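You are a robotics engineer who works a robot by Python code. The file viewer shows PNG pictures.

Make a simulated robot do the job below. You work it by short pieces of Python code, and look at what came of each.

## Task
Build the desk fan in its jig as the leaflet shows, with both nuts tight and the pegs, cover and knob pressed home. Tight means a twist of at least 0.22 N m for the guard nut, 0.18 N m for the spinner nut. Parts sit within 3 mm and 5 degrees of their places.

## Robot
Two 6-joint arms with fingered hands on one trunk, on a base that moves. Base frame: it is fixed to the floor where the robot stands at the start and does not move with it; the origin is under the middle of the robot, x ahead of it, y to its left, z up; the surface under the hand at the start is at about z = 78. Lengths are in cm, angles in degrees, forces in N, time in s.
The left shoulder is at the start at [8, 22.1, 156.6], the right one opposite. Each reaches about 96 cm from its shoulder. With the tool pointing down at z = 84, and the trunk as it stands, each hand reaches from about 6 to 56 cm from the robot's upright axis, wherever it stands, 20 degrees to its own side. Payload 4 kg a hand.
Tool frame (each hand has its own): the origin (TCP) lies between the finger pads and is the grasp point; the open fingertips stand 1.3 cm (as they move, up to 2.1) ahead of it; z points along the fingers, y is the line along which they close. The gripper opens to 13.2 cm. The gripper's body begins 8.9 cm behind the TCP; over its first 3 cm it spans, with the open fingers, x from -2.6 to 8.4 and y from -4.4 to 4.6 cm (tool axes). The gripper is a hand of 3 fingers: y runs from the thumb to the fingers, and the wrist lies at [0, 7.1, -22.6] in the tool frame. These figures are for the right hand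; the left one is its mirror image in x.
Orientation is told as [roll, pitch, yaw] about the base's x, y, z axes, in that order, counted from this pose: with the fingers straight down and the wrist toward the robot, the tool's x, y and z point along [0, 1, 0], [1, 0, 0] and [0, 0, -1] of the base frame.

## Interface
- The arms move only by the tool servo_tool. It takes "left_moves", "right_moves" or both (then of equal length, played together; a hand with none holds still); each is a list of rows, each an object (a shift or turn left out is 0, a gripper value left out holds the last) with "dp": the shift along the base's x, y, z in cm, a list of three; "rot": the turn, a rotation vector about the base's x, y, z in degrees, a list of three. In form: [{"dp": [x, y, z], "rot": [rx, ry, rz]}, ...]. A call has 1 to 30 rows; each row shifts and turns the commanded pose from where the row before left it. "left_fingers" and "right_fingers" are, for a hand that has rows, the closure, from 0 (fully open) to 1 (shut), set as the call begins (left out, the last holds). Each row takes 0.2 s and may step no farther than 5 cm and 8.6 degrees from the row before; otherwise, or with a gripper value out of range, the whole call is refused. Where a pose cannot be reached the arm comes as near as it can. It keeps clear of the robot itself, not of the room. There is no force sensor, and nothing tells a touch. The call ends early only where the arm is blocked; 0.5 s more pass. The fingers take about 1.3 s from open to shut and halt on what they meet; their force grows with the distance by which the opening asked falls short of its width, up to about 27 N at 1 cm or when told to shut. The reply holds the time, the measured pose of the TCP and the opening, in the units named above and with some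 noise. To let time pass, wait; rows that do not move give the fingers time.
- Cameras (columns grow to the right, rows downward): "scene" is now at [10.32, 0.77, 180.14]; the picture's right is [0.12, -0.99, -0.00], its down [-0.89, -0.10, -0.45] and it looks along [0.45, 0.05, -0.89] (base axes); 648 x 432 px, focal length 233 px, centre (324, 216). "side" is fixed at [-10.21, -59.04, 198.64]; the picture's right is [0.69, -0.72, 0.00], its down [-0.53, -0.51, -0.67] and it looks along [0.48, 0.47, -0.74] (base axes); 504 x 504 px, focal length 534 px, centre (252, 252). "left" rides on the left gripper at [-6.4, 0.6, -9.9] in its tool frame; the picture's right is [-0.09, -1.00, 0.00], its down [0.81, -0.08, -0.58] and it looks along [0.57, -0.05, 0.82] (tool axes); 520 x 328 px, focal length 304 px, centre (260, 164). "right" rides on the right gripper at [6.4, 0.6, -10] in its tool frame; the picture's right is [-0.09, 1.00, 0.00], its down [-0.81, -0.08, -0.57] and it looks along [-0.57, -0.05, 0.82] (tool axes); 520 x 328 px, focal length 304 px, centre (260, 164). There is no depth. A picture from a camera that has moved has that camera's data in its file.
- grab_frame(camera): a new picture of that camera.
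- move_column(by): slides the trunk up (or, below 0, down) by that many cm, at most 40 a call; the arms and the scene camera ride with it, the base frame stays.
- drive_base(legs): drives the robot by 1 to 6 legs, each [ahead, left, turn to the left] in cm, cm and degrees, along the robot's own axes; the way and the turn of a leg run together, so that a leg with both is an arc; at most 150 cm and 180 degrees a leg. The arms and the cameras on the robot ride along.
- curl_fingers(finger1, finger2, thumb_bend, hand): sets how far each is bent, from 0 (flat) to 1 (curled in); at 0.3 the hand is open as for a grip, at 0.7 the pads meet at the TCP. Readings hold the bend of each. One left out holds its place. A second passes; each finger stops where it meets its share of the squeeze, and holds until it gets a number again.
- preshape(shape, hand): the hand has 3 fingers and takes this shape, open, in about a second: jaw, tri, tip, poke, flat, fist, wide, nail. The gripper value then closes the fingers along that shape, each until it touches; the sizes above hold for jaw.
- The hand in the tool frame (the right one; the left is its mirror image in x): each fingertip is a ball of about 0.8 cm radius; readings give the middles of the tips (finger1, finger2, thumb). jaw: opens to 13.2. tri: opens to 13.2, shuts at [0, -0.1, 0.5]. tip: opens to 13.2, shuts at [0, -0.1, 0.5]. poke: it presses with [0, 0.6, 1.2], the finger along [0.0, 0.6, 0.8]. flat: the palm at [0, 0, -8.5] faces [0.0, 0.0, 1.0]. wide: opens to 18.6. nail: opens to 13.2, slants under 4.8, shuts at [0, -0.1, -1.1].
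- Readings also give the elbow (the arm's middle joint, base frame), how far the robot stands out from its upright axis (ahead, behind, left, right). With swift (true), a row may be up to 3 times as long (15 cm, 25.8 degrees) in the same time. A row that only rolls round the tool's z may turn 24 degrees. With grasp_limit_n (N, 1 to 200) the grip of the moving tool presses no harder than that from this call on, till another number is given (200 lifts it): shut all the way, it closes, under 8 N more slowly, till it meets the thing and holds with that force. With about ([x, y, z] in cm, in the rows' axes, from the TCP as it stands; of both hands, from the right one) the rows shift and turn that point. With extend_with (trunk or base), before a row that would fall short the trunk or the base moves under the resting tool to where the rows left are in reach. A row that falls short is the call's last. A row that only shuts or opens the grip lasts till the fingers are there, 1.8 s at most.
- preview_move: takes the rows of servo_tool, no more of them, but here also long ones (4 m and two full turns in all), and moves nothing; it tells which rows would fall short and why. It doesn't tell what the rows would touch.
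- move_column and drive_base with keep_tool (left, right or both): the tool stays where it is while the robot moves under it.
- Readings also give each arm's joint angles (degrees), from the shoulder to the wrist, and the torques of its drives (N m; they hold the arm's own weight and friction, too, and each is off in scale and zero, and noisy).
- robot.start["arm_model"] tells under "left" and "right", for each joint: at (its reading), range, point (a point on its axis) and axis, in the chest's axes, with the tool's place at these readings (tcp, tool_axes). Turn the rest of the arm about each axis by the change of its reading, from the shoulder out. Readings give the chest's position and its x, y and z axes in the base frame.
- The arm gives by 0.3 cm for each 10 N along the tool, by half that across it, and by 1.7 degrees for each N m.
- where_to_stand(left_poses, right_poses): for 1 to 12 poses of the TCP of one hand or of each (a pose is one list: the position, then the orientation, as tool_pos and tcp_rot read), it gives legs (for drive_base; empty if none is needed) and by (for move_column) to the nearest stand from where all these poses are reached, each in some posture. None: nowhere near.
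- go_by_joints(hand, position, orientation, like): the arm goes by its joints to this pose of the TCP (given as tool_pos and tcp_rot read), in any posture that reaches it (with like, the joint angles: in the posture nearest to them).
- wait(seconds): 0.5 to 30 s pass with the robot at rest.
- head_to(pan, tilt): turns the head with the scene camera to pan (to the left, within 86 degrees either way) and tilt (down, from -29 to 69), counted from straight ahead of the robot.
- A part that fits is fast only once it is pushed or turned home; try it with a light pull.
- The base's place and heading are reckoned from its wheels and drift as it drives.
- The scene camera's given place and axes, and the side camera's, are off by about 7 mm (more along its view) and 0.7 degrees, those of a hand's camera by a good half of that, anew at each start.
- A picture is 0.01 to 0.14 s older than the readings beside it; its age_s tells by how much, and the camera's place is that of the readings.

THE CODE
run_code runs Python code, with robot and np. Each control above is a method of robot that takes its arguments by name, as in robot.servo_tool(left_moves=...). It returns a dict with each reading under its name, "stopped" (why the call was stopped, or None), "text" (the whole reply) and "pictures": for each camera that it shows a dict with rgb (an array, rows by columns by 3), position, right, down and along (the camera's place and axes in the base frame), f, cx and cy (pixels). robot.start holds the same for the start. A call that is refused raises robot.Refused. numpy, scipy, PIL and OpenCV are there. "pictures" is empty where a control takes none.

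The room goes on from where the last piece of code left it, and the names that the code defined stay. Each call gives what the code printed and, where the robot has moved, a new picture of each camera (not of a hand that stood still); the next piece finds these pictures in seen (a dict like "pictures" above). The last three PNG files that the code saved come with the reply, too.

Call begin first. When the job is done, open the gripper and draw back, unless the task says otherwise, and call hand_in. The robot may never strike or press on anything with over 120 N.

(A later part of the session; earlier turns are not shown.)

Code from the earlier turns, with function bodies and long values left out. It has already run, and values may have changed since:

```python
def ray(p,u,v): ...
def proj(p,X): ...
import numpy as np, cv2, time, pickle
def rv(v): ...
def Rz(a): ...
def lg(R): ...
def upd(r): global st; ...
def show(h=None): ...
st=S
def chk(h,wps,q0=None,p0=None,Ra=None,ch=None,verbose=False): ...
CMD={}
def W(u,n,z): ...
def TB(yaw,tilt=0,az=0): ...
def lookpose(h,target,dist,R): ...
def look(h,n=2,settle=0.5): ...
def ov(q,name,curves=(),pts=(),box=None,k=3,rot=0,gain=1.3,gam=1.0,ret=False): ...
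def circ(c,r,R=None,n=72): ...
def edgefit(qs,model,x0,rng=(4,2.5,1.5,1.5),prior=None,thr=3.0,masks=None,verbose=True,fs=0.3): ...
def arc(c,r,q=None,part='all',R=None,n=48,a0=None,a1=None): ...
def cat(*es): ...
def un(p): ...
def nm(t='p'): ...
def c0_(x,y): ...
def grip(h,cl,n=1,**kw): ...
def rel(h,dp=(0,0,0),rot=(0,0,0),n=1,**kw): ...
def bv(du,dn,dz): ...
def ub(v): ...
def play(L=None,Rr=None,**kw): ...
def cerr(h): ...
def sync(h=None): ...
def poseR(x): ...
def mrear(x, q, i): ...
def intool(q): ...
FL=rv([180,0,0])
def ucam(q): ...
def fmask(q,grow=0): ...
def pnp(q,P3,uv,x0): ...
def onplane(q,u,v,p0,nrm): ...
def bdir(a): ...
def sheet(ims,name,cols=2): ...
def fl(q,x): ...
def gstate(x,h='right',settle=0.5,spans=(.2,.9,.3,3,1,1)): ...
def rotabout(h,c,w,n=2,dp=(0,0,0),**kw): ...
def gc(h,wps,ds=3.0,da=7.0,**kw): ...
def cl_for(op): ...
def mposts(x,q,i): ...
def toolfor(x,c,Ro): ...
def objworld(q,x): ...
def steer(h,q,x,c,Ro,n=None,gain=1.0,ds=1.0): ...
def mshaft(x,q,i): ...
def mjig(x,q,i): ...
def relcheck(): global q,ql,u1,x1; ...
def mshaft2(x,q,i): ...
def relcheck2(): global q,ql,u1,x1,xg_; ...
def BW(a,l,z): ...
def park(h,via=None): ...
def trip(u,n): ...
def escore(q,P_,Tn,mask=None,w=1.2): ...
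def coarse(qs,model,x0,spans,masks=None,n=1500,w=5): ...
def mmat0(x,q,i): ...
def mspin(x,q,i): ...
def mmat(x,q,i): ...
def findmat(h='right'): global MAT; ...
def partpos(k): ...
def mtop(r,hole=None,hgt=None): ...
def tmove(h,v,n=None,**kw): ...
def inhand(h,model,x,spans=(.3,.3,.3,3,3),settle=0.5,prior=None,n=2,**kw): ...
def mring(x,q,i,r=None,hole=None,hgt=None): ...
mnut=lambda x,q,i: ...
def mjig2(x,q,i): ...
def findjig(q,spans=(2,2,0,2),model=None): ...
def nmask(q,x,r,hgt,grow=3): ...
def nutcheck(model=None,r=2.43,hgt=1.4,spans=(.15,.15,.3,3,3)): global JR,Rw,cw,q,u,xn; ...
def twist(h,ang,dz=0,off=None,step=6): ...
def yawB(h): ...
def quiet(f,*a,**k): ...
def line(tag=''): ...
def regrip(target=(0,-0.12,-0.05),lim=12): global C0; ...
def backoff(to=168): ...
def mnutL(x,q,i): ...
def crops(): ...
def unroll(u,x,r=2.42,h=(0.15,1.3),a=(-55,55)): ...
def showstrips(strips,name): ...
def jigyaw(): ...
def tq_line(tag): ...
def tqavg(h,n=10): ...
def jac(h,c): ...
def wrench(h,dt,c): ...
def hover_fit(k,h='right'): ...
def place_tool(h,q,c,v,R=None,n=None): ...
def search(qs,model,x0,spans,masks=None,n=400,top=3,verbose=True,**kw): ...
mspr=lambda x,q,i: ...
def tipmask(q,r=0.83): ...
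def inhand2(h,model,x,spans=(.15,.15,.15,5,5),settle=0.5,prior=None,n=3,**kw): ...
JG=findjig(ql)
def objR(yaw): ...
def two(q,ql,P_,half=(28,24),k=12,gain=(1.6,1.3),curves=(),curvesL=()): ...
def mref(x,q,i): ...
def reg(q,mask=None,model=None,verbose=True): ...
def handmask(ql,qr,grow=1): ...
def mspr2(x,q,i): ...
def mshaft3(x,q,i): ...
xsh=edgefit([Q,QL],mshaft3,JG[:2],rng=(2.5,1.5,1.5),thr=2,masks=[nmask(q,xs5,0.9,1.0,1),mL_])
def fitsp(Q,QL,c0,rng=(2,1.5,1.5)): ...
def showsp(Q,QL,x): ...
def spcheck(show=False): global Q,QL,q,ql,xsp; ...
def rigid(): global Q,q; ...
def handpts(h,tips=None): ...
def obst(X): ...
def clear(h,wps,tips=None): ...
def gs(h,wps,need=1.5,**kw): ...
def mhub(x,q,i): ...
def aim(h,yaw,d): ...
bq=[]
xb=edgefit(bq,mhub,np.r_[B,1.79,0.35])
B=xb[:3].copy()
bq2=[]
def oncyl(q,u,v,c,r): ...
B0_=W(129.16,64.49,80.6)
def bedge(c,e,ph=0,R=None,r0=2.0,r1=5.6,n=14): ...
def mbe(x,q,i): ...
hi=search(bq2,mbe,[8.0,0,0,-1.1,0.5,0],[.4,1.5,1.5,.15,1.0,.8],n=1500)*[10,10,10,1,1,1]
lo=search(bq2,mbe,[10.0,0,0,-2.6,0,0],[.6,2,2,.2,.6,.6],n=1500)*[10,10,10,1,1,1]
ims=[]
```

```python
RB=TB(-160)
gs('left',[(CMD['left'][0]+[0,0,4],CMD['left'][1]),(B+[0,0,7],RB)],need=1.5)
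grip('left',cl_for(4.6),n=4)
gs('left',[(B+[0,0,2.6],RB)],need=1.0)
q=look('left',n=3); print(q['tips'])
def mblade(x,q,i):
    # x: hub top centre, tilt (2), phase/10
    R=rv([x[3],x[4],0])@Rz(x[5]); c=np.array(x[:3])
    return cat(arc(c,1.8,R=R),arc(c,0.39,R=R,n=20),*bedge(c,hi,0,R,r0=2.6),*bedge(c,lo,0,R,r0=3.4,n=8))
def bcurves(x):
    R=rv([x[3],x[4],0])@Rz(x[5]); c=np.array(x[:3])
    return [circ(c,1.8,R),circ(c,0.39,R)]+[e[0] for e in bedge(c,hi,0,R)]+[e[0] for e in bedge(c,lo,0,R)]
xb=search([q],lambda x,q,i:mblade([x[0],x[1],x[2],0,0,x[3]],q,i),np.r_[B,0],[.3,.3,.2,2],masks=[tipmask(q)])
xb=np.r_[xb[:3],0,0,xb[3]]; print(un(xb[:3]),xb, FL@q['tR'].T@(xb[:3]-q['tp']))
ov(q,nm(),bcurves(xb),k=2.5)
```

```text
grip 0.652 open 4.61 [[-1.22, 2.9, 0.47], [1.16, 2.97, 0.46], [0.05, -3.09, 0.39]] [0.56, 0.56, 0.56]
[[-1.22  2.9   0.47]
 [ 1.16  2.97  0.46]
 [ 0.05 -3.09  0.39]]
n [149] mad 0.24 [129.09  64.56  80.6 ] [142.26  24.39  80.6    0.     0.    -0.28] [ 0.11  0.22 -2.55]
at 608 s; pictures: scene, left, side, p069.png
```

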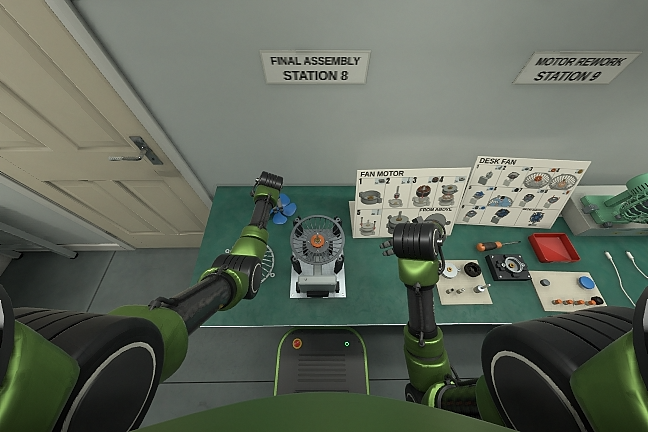

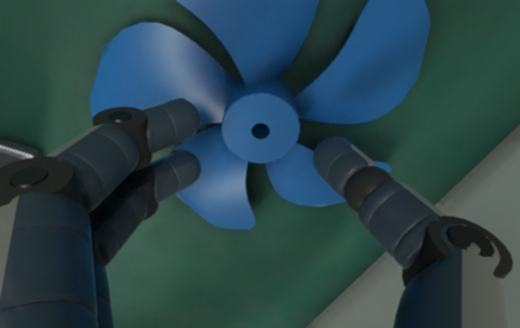

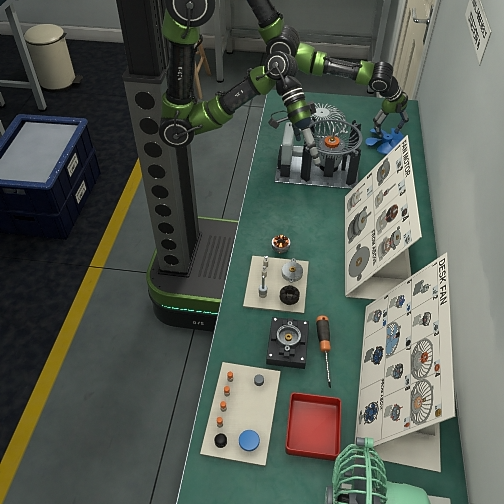

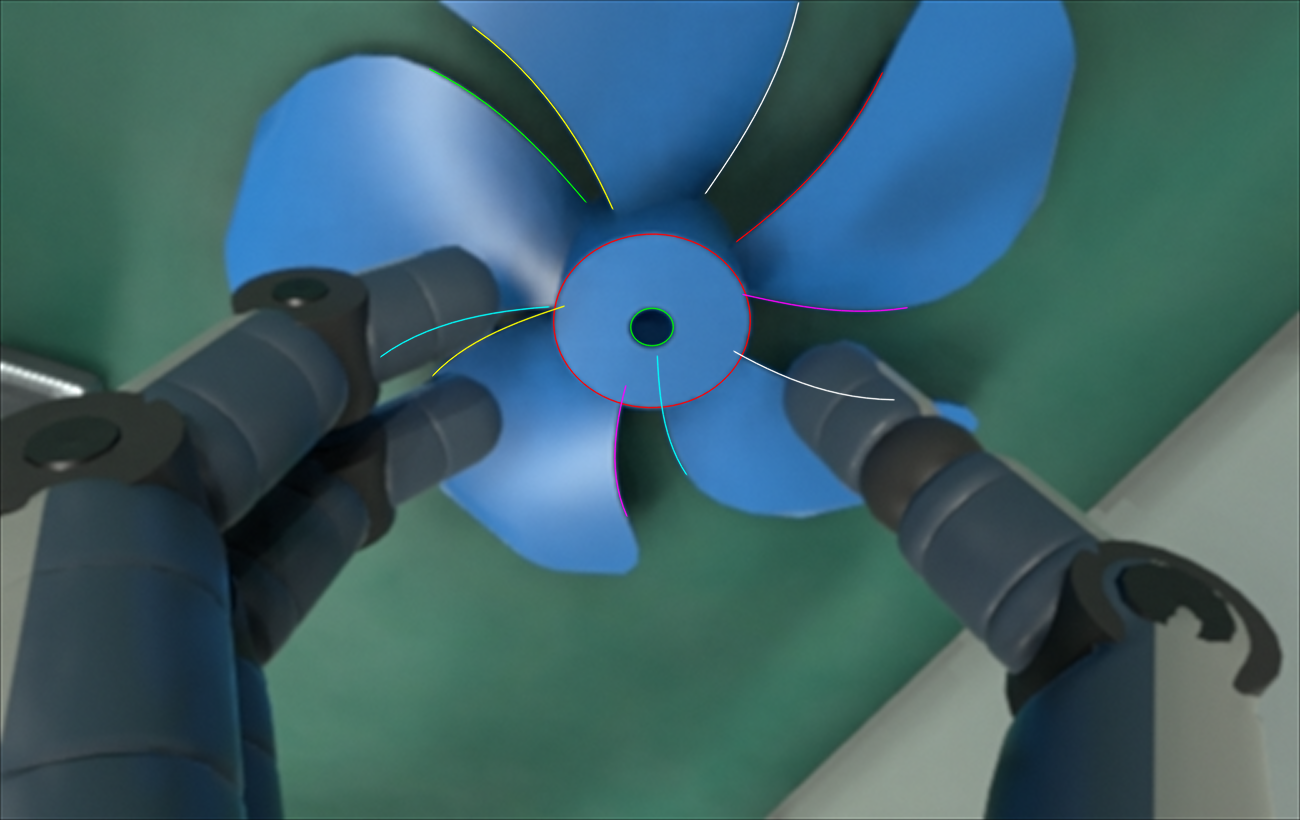

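```python
place_tool('left',q,xb[:3],[0,-0.08,-1.2],RB)
q=look('left',n=3)
def fitb(q,xb,sp=(.3,.3,.2,2)):
    x=search([q],lambda x,q,i:mblade([x[0],x[1],x[2],0,0,x[3]],q,i),np.r_[xb[:3],xb[5]],list(sp),masks=[tipmask(q)],n=150)
    x=np.r_[x[:3],0,0,x[3]]; print(un(x[:3]),x[5], FL@q['tR'].T@(x[:3]-q['tp']),cerr('left')); return x
xb=fitb(q,xb)
place_tool('left',q,xb[:3],[0,-0.08,0.08],RB,n=3)
q=look('left',n=3); xb=fitb(q,xb)
ov(q,nm(),bcurves(xb),k=2.5)
```

```text
n [146] mad 0.26 [129.12  64.57  80.57] -0.22734067265843985 [-0.11 -0.16 -1.17] [-0.02 -0.01 -0.26  0.11 -0.08  0.49]
n [115] mad 0.3 [129.03  64.38  80.67] -1.562335177301634 [ 0.13 -0.27 -0.11] [ 0.07 -0.05  0.01  0.27 -0.13  0.15]
at 610 s; pictures: scene, left, side, p070.png
```

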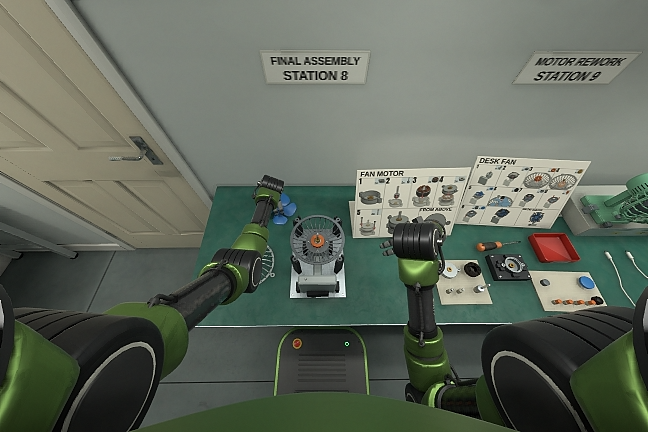

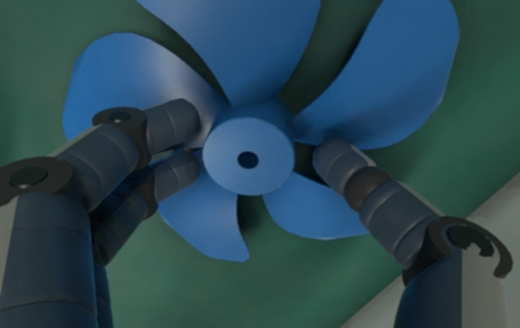

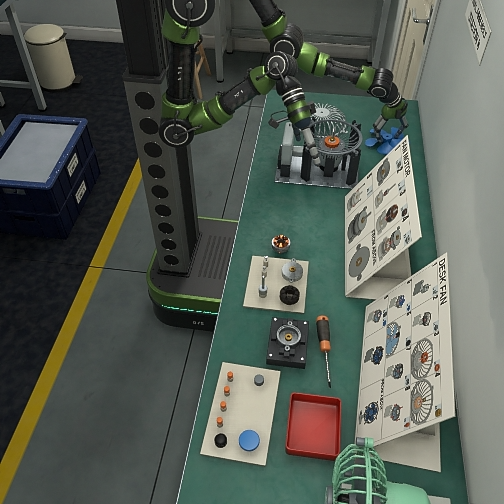

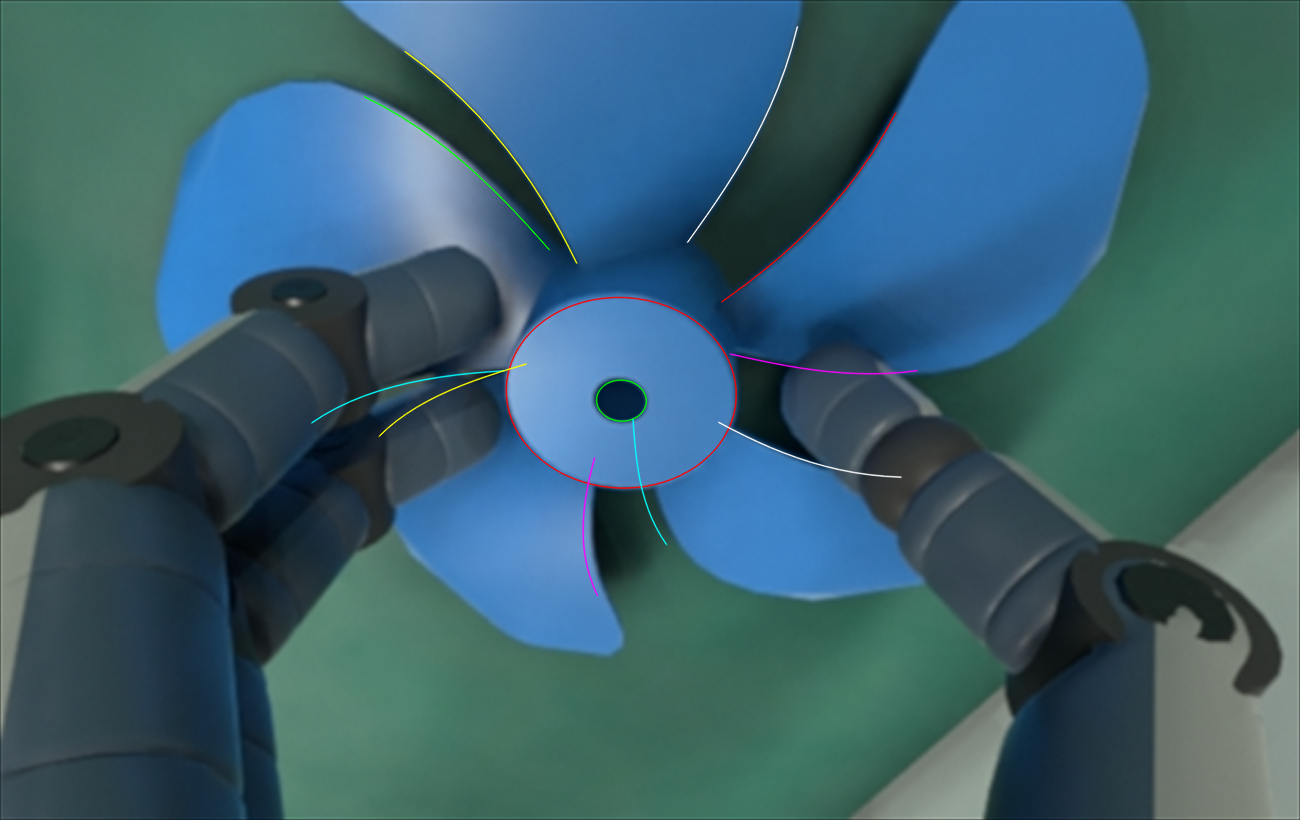

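```python
x6=search([q],mblade,xb,[.2,.2,.2,5,5,3],masks=[tipmask(q)],n=600)
Rb=rv([x6[3],x6[4],0]); Rw=q['tR']@FL
print(un(x6[:3]),x6[3:],'hub in hand',Rw.T@(x6[:3]-q['tp']),'axis in hand',Rw.T@Rb[:,2])
for t in q['tips']:
    X=Rz(-x6[5])@Rb.T@(q['tp']+q['tR']@t-x6[:3]); print(np.hypot(*X[:2]).round(2),(np.degrees(np.arctan2(X[1],X[0]))-83)%72+83,X[2])
ov(q,nm(),bcurves(x6),k=2.5)
```

```text
n [150] mad 0.23 [129.08  64.35  80.73] [-2.43 -3.36  0.15] hub in hand [ 0.07 -0.28 -0.05] axis in hand [-0.   -0.07  1.  ]
2.94 119.78526772769459 -0.22568855912637967
3.1 95.7964303735973 -0.2641173754450197
3.34 110.14928488193928 -0.5939833235594255
at 610 s; pictures: p071.png
```

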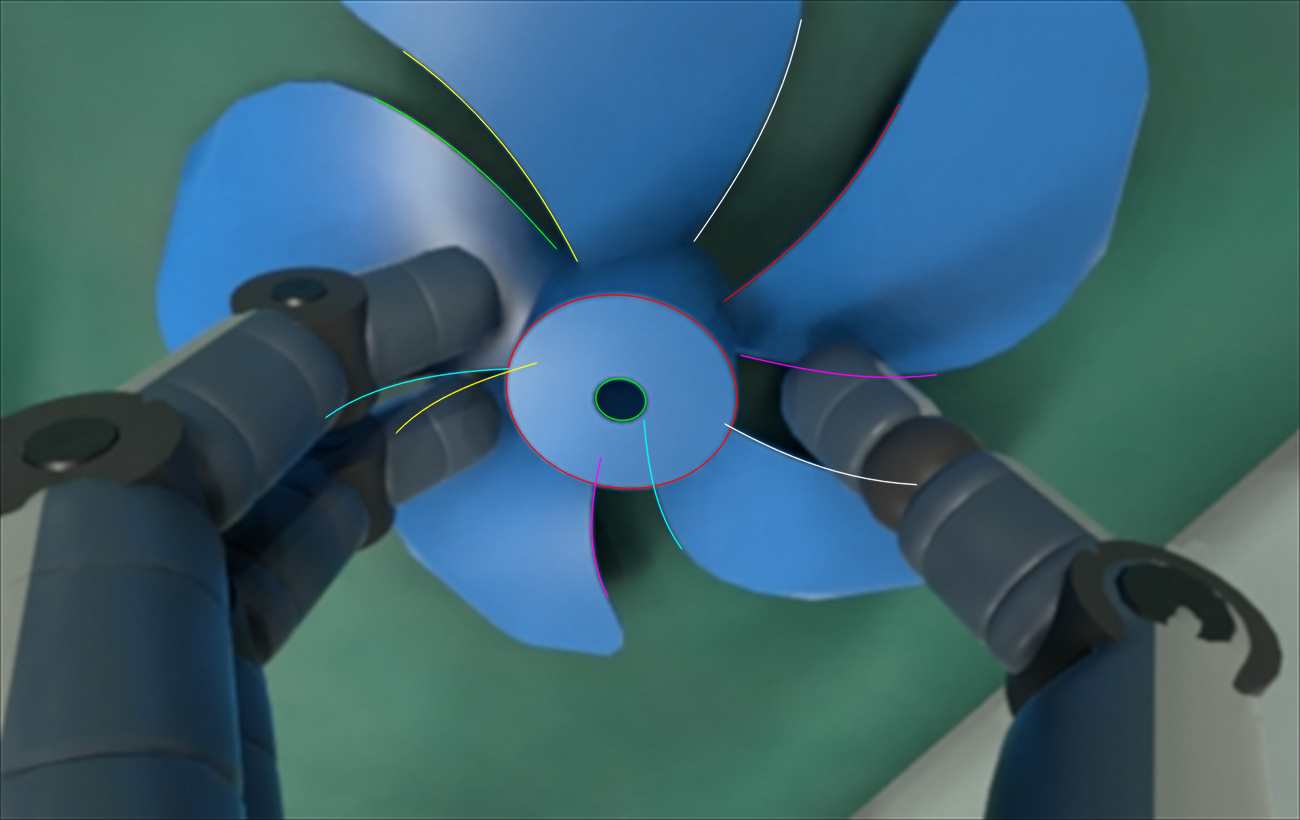

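```python
rel('left',[0,0,1.3],n=4)
grip('left',cl_for(4.1),n=3)
q=look('left',n=3); xb=fitb(q,xb)
RB=TB(-160+6+xb[5])
place_tool('left',q,xb[:3],[0,-0.08,-0.8],RB,n=2)
def fit6(q,xb,show_=True):
    x6=search([q],mblade,xb,[.15,.15,.15,3,3,3],masks=[tipmask(q)],n=200)
    Rb=rv([x6[3],x6[4],0]); Rw=q['tR']@FL
    print(un(x6[:3]),x6[3:],'hub in hand',Rw.T@(x6[:3]-q['tp']),'axis in hand',np.degrees(Rw.T@Rb[:,2])[:2],'cerr',cerr('left'))
    if show_:
      for t in q['tips']:
        X=Rz(-x6[5])@Rb.T@(q['tp']+q['tR']@t-x6[:3]); print('  tip',np.round([np.hypot(*X[:2]),(np.degrees(np.arctan2(X[1],X[0]))-83)%72+83,X[2]],2))
    return x6
q=look('left',n=3); xb=fit6(q,xb)
ov(q,nm(),bcurves(xb),k=2.5)
```

```text
grip 0.689 open 3.98 [[-1.23, 2.85, 0.43], [1.21, 2.91, 0.54], [-0.02, -2.87, 0.36]] [0.58, 0.57, 0.58]
n [147] mad 0.27 [129.12  64.52  80.66] -0.21714352360065214 [ 0.04 -0.11 -1.42] [ 0.   -0.01  0.05  0.14 -0.19  0.15]
n [141] mad 0.21 [129.13  64.55  80.71] [-0.59  0.   -0.14] hub in hand [-0.04 -0.06 -0.75] axis in hand [-0.44 -0.44] cerr [-0.02  0.01  0.02  0.2  -0.29 -0.29]
  tip [  2.97 129.86   0.16]
  tip [  3.14 104.71   0.14]
  tip [  3.07 115.07   0.36]
at 614 s; pictures: scene, left, side, p072.png
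```

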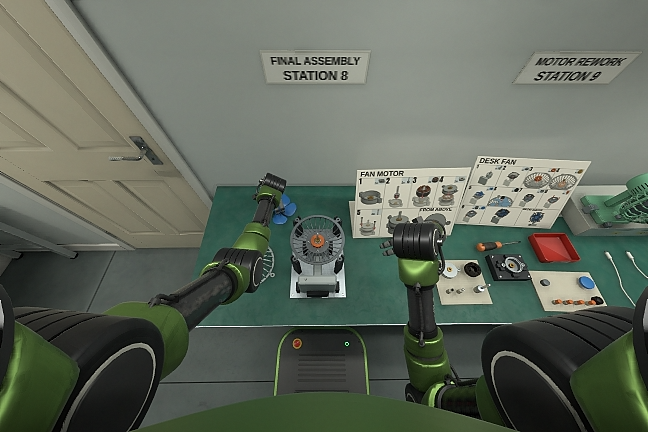

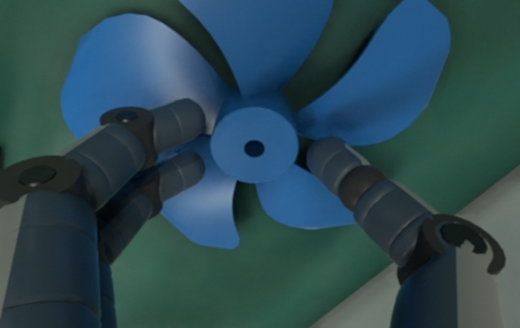

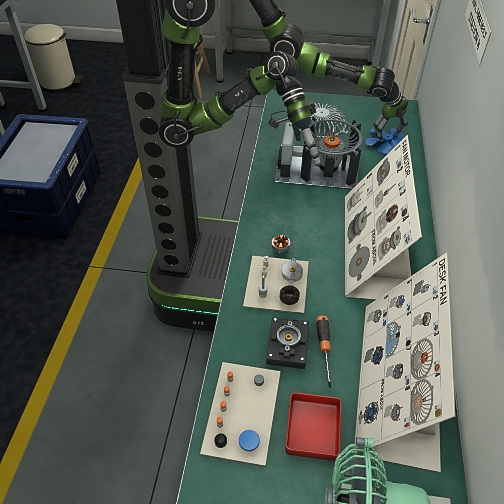

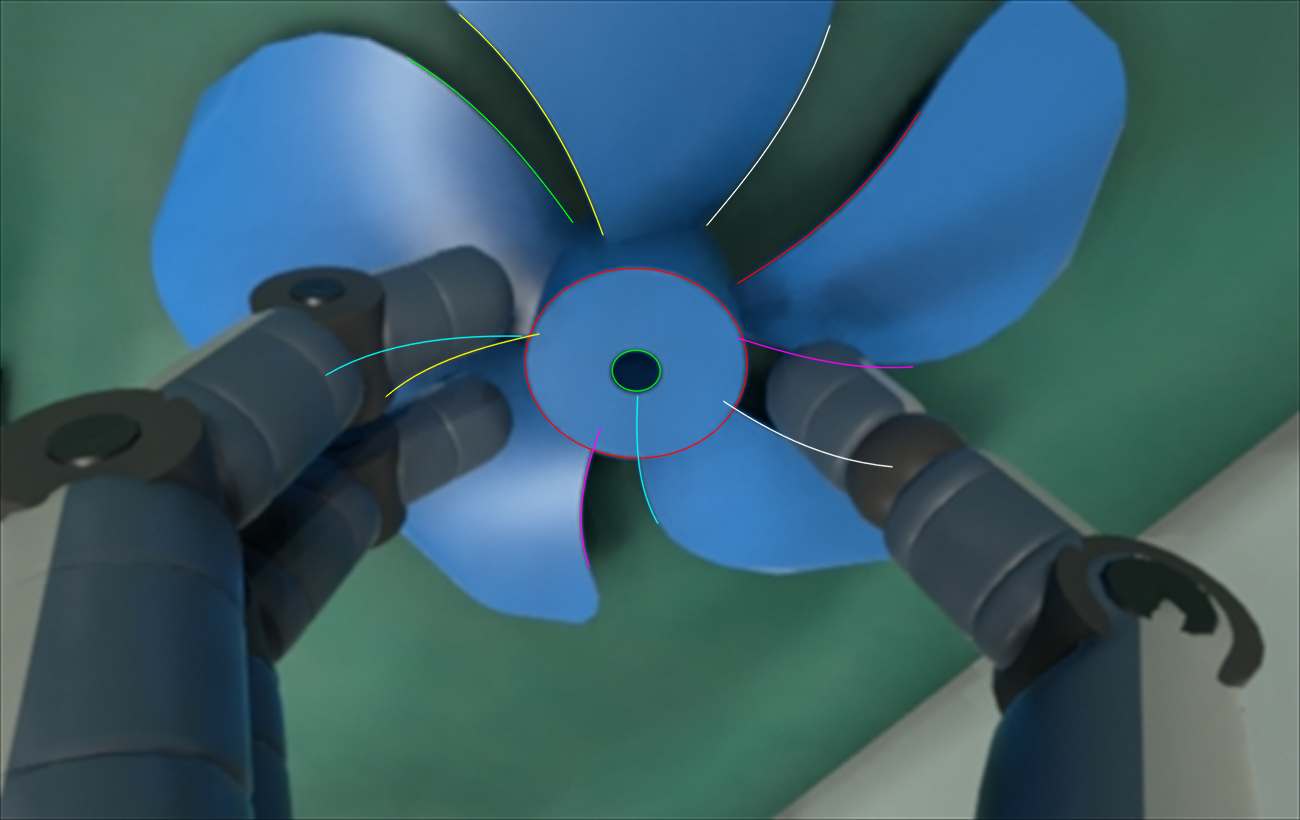

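```python
for i in range(2):
    rel('left',[0,0,-0.32],n=1)
    q=look('left',n=2); xb=fit6(q,xb)
    if np.hypot(xb[3],xb[4])>1.8: break
ov(q,nm(),bcurves(xb),k=2.5)
```

```text
n [147] mad 0.21 [129.01  64.49  80.61] [-0.68 -0.64  0.  ] hub in hand [-0.03 -0.08 -0.43] axis in hand [-0.28 -1.06] cerr [-0.15 -0.04 -0.02  0.24 -0.2  -0.29]
  tip [  2.96 129.28  -0.13]
  tip [  3.12 104.41  -0.14]
  tip [  3.09 115.11   0.01]
n [145] mad 0.22 [129.06  64.34  80.73] [-2.43 -3.36  0.71] hub in hand [-0.06 -0.18 -0.19] axis in hand [-0.53 -4.26] cerr [-0.06 -0.09  0.13  0.24 -0.2  -0.29]
  tip [  2.89 128.03  -0.08]
  tip [  3.05 104.83  -0.23]
  tip [  3.17 113.95  -0.4 ]
at 617 s; pictures: scene, left, side, p073.png
```

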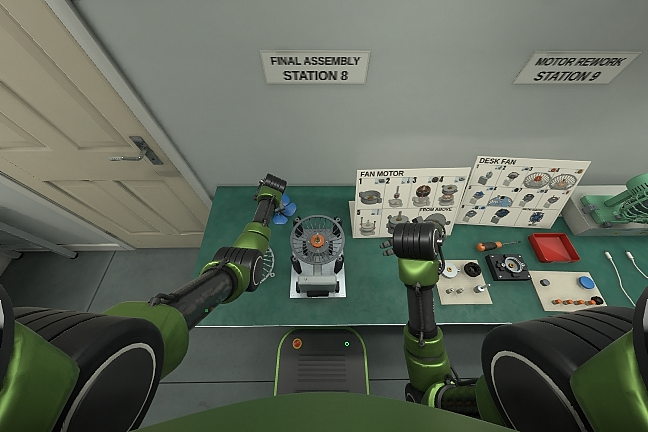

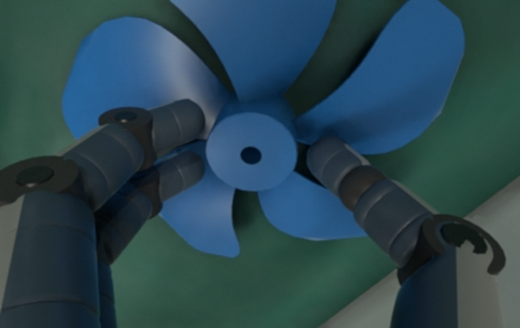

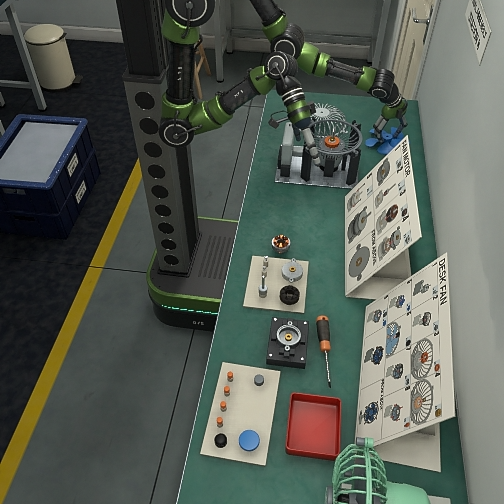

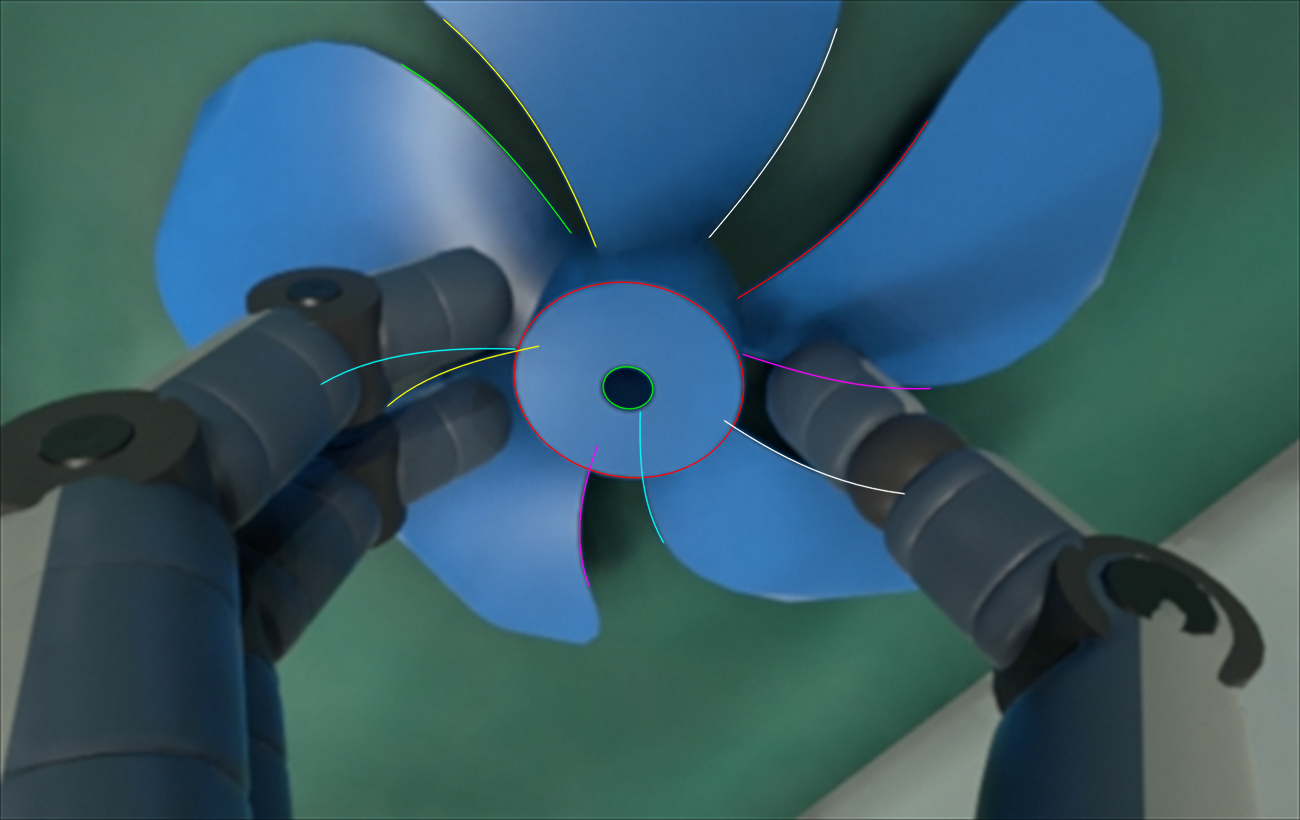

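```python
rel('left',[0,0,0.08],n=1)
grip('left',1.0,n=5,grasp_limit_n=10)
q=look('left',n=2); xb=fit6(q,xb)
ov(q,nm(),bcurves(xb),k=2.5)
```

```text
grip 1.0 open 2.67 [[-1.15, 2.42, 0.48], [1.17, 1.94, 0.6], [0.03, -2.25, 0.51]] [0.61, 0.62, 0.62]
n [125] mad 0.26 [129.14  64.39  80.84] [-1.18 -2.27  2.87] hub in hand [-0.12 -0.16 -0.11] axis in hand [ 0.05 -2.68] cerr [-0.03 -0.03  0.15  0.24 -0.2  -0.29]
  tip [  2.38 122.8   -0.33]
  tip [  2.22 112.46  -0.41]
  tip [  2.39 109.19  -0.51]
at 619 s; pictures: scene, left, side, p074.png
```

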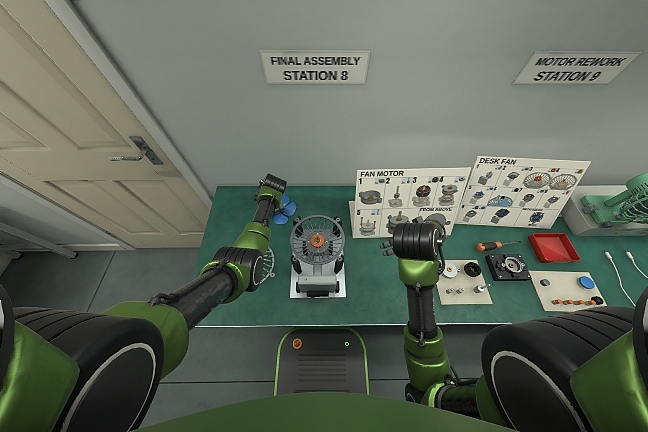

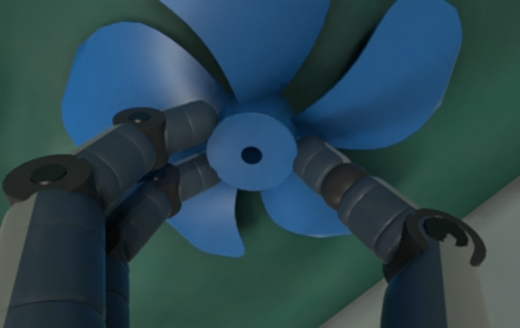

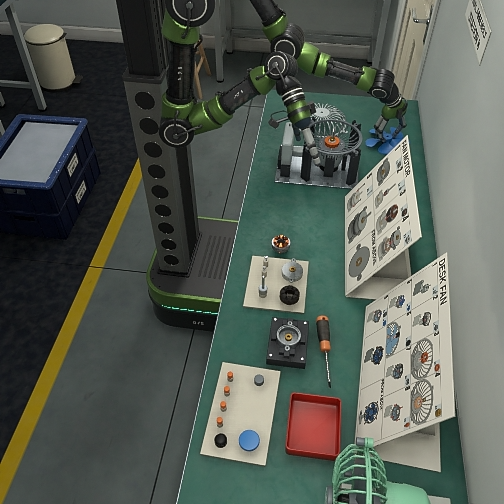

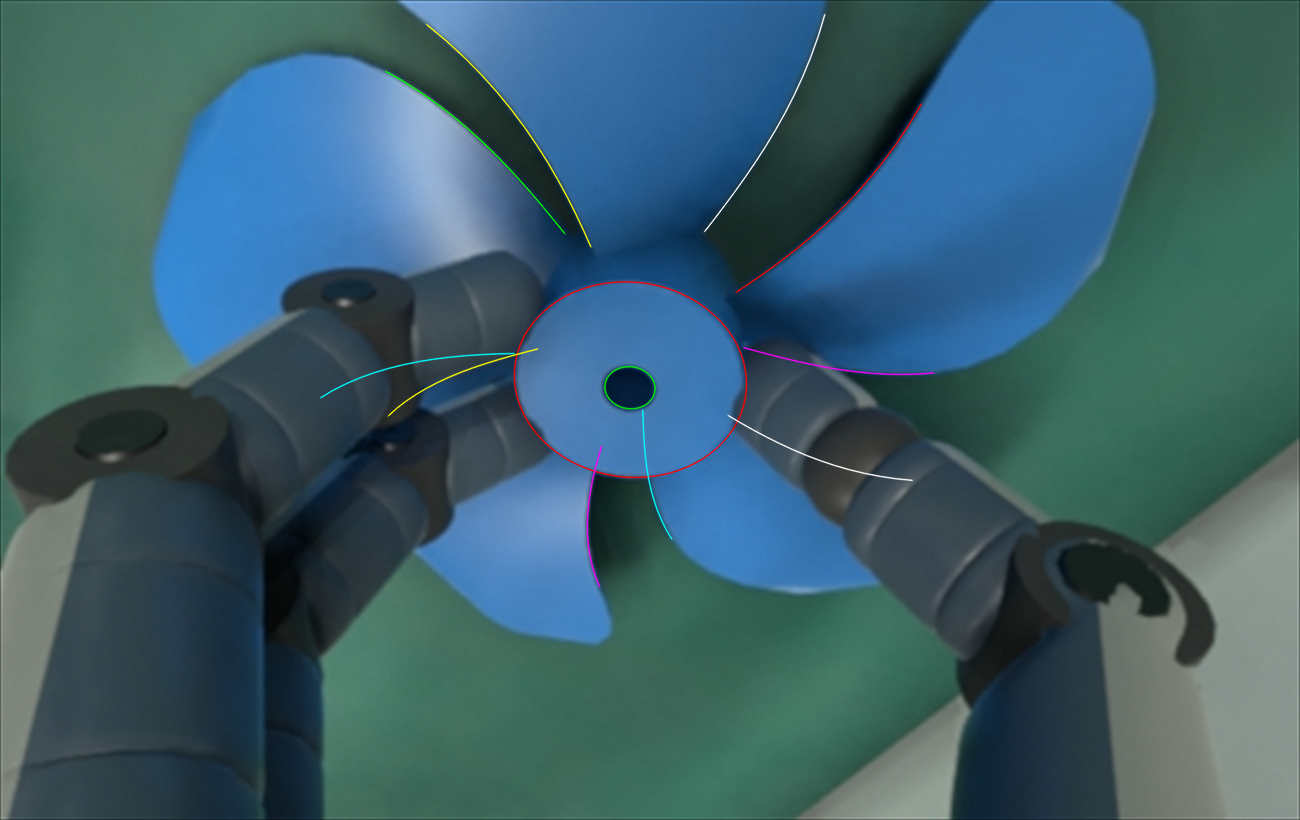

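```python
rel('left',[0,0,1.5],n=4)
xb[2]+=1.35
q=look('left',n=2); xb=fit6(q,xb)
upd(robot.wait(seconds=1.5))
q=look('left',n=2); xb=fit6(q,xb); print(st['left'] if 'left' in st else '')
```

```text
n [125] mad 0.23 [129.19  64.4   82.16] [-1.86 -1.86  2.96] hub in hand [-0.14 -0.15 -0.1 ] axis in hand [-0.73 -2.62] cerr [-0.02 -0.06 -0.14  0.24 -0.2  -0.29]
  tip [  2.38 123.22  -0.33]
  tip [  2.37 112.4   -0.31]
  tip [  2.38 108.75  -0.52]
n [123] mad 0.22 [129.19  64.4   82.15] [-1.91 -1.82  2.96] hub in hand [-0.15 -0.15 -0.1 ] axis in hand [-0.74 -2.6 ] cerr [-0.02 -0.06 -0.15  0.2  -0.29 -0.29]
  tip [  2.39 123.23  -0.33]
  tip [  2.37 112.4   -0.31]
  tip [  2.38 108.74  -0.52]
at 623 s; pictures: scene, left, side
```

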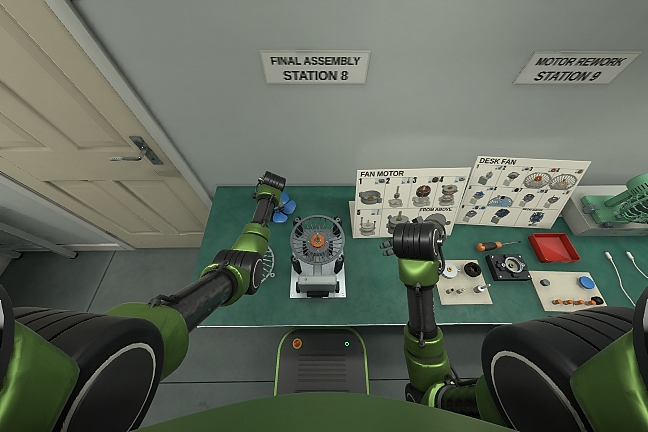

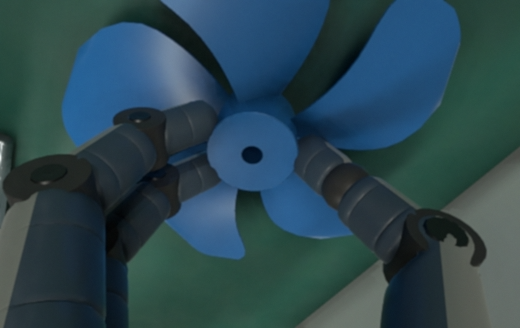

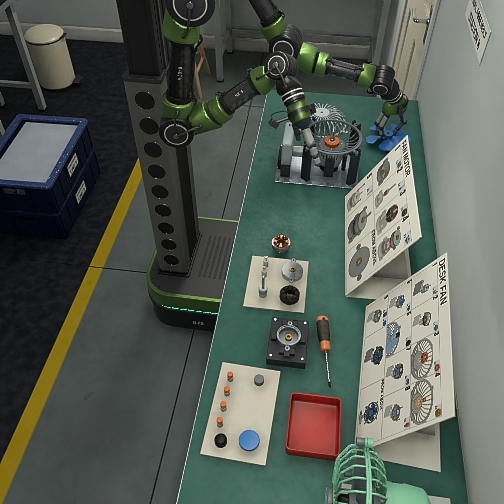

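```python
Rw=q['tR']@FL
XB=dict(c=Rw.T@(xb[:3]-q['tp']),R=Rw.T@rv([xb[3],xb[4],0])@Rz(xb[5]))   # blade in the upright tool frame
rel('left',[0,0,10],n=6)
upd(robot.move_column(by=11)); upd(robot.wait(seconds=0.5)); sync(); show()
for y in [-170,-150,-130,-110,-90,-70]:
    print(y, chk('left',[(np.r_[xsh,103],TB(y)),(np.r_[xsh,93.5],TB(y))]))
for yaw,d,dist in [(150,bv(1,0.2,-0.4),27),(160,bv(1,0,-0.4),27),(130,bv(1,0.6,-0.45),27),(175,bv(1,-0.2,-0.4),27)]:
    R=aim('right',yaw,d); p=lookpose('right',np.r_[xsh,95],dist,R)
    p=p[0] if isinstance(p,tuple) else p
    print(yaw,un(p),chk('right',[(p,R)]),clear('right',[(p,R)]))
```

```text
left pos [142.39, 24.26, 103.24] rot [0.1, 0.2, 152.3] open 2.75 q [-5.1, 24.0, 0.0, 75.7, -21.1, -65.2, -146.4] tq [0.39, 16.58, 0.75, 9.54, -0.44, 0.71, 0.1]
right pos [89.54, 19.15, 116.86] rot [-16.7, 6.6, 58.3] open 12.98 q [-9.5, -16.5, 0.0, 144.4, -41.9, -96.3, -113.5] tq [-0.17, 3.31, -0.15, 7.6, -0.31, 0.39, 0.15]
t 626.9 base [85.7, 65.86, -53.1] chest [85.66, 65.82, 156.6]
-170 (np.float64(0.0), np.float64(25.5), array([ -34.,    0.,    0.,   91.,  -29.,  -63., -130.]))
-150 (np.float64(0.0), np.float64(27.4), array([ -36.,    4.,    0.,   87.,  -37.,  -75., -110.]))
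-130 (np.float64(0.0), np.float64(15.6), array([-37.,   7.,   0.,  82., -40., -87., -93.]))
-110 (np.float64(0.0), np.float64(3.9), array([-36.,  11.,   0.,  77., -39., -99., -77.]))
-90 (np.float64(2.36), np.float64(0.0), array([ -35.,   15.,    0.,   72.,  -34., -109.,  -61.]))
-70 (np.float64(5.52), np.float64(0.0), array([ -33.,   17.,    0.,   68.,  -26., -115.,  -44.]))
150 [ 96.54  41.16 100.11] (np.float64(0.0), np.float64(5.3), array([   3.,  -13.,    0.,  110.,   22.,  -62., -158.])) 5.6
160 [ 96.29  43.95 100.2 ] (np.float64(0.0), np.float64(2.8), array([   4.,   -4.,    0.,  102.,   28.,  -69., -169.])) 5.6
130 [ 98.3   36.63 100.03] (np.float64(0.0), np.float64(5.0), array([  -8.,  -25.,    0.,  119.,   -0.,  -53., -123.])) 5.6
175 [ 96.51  46.76 100.11] (np.float64(2.42), np.float64(0.0), array([   1.,    2.,    0.,   97.,   27.,  -72., -172.])) 5.8
at 627 s; pictures: scene, right, left, side
```

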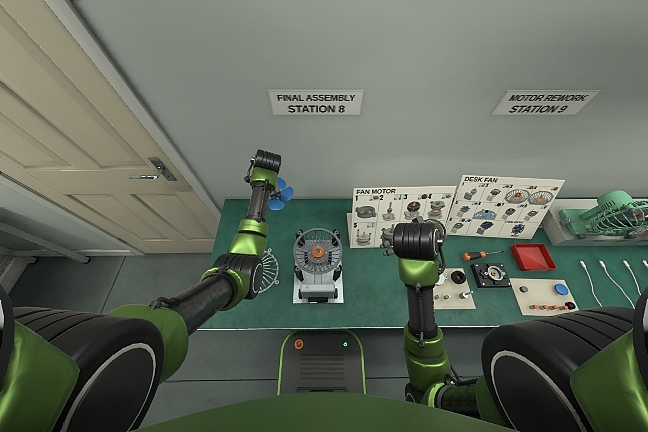

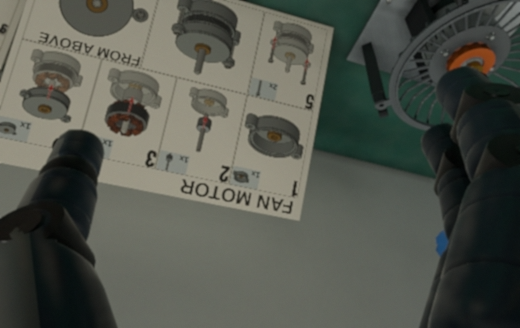

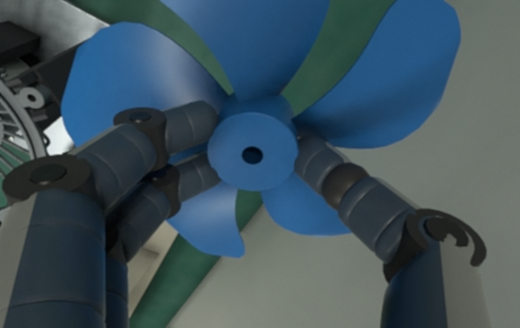

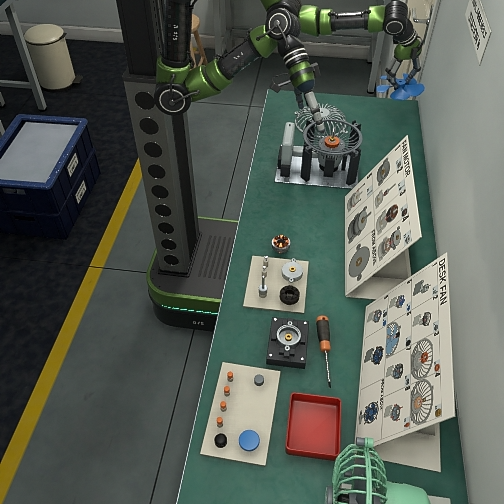

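```python
def lp(h,t,dist,R):
    p=lookpose(h,t,dist,R); return p[0] if isinstance(p,tuple) else p
jq=[]
for yaw,d,dist,tz in [(125,bv(1,0.75,-1.1),32,92),(125,bv(1,0.75,-0.45),27,95)]:
    R=aim('right',yaw,d); p=lp('right',np.r_[xsh,tz],dist,R)
    print(un(p),chk('right',[(p,R)]),clear('right',[(p,R)]))
    gs('right',[(p,R)],need=2); jq.append(look('right',n=3))
    x=findjig(jq[-1],spans=(0.7,0.7,0,1)); print(x-JG)
sheet([ov(q_,'',[circ(JG[:3]+[0,0,3.6],9.05),circ(np.r_[xsh,95.1],0.35)],k=1.5,ret=True) for q_ in jq],nm(),2)
```

```text
[ 98.23  34.72 104.96] (np.float64(0.0), np.float64(5.2), array([ -22.,  -17.,    0.,  127.,  -21.,  -88., -111.])) 10.6
n [348] mad 0.18 jig [110.45  43.97  88.79] 1.17
[-0.06 -0.03  0.04  0.06]
[99.03 35.35 99.7 ] (np.float64(0.0), np.float64(20.3), array([ -13.,  -28.,    0.,  120.,   -9.,  -50., -109.])) 5.4
n [292] mad 0.23 jig [110.44  43.99  88.76] 1.17
[-0.06 -0.06  0.01  0.07]
at 631 s; pictures: scene, right, side, p075.png
```

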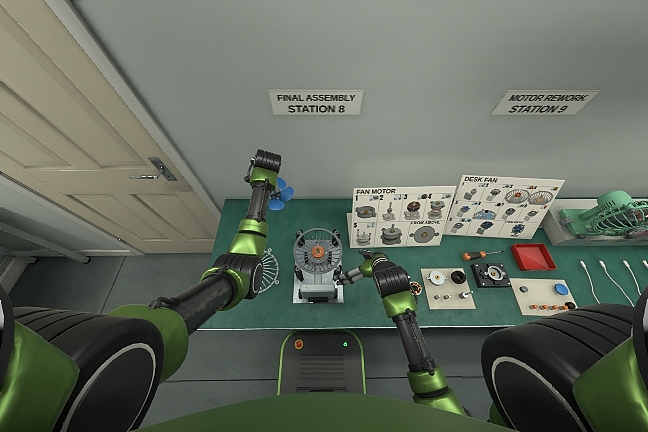

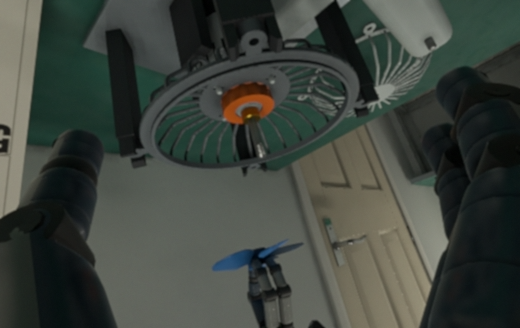

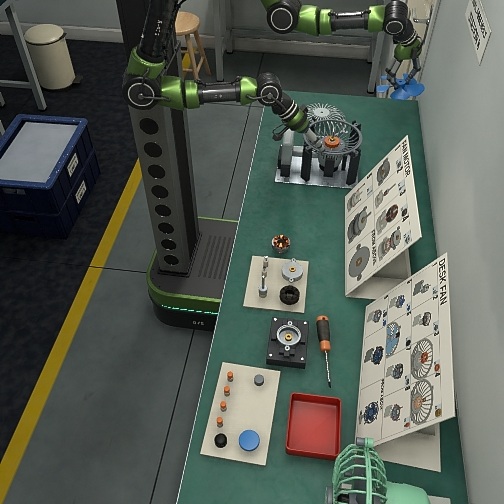

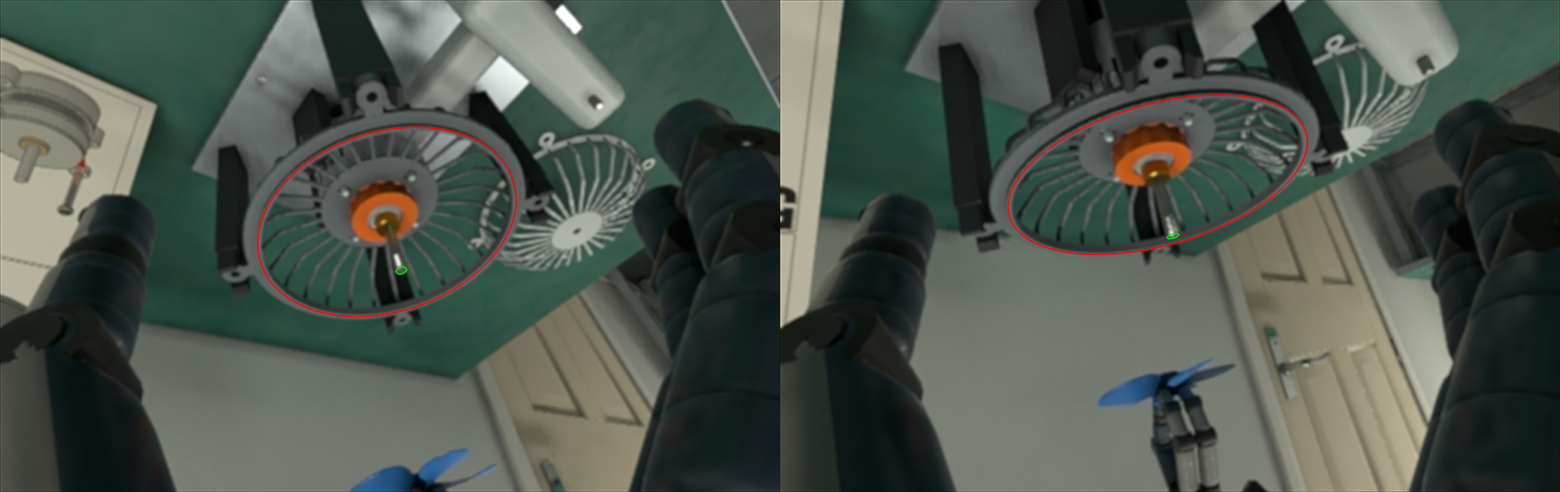

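```python
JG[:2]+=[-0.06,-0.045]; xsh=xsh+np.array([-0.06,-0.045])
def bladepose(c,ph):
    Rw=Rz(ph)@XB['R'].T; return np.asarray(c)-Rw@XB['c'],Rw@FL
PH=-4.0
p,R=bladepose(np.r_[xsh,103],PH); p2,R2=bladepose(np.r_[xsh,100.2],PH)
print(chk('left',[(p,R),(p2,R2)]))
gc('left',[(p,R),(p2,R2)],ds=2.0)
print(yawB('left'))
ql=look('left',n=3); qr=look('right',n=3)
xb=fit6(ql,np.r_[xsh,100.2,0,0,PH]); print('off',ub(xb[:3]-np.r_[xsh,100.2]))
sheet([ov(ql,'',bcurves(xb)+[circ(JG[:3]+[0,0,3.6],9.05)],k=1.5,ret=True),ov(qr,'',bcurves(xb)+[circ(JG[:3]+[0,0,3.6],9.05),circ(np.r_[xsh,95.1],0.35)],k=1.5,ret=True)],nm(),2)
```

```text
(np.float64(0.0), np.float64(26.4), array([ -34.,    3.,    0.,   99.,  -29.,  -79., -129.]))
-161.49999999999994
n [118] mad 0.3 [110.38  43.99 100.14] [ 1.    1.31 -4.31] hub in hand [-0.04 -0.11 -0.24] axis in hand [-0.6  -1.35] cerr [ 0.11 -0.16  0.12  0.33 -0.26  0.08]
  tip [  2.45 121.72  -0.24]
  tip [  2.34 110.38  -0.21]
  tip [  2.35 111.56  -0.33]
off [-0.03 -0.05 -0.06]
at 636 s; pictures: scene, left, side, p076.png
```

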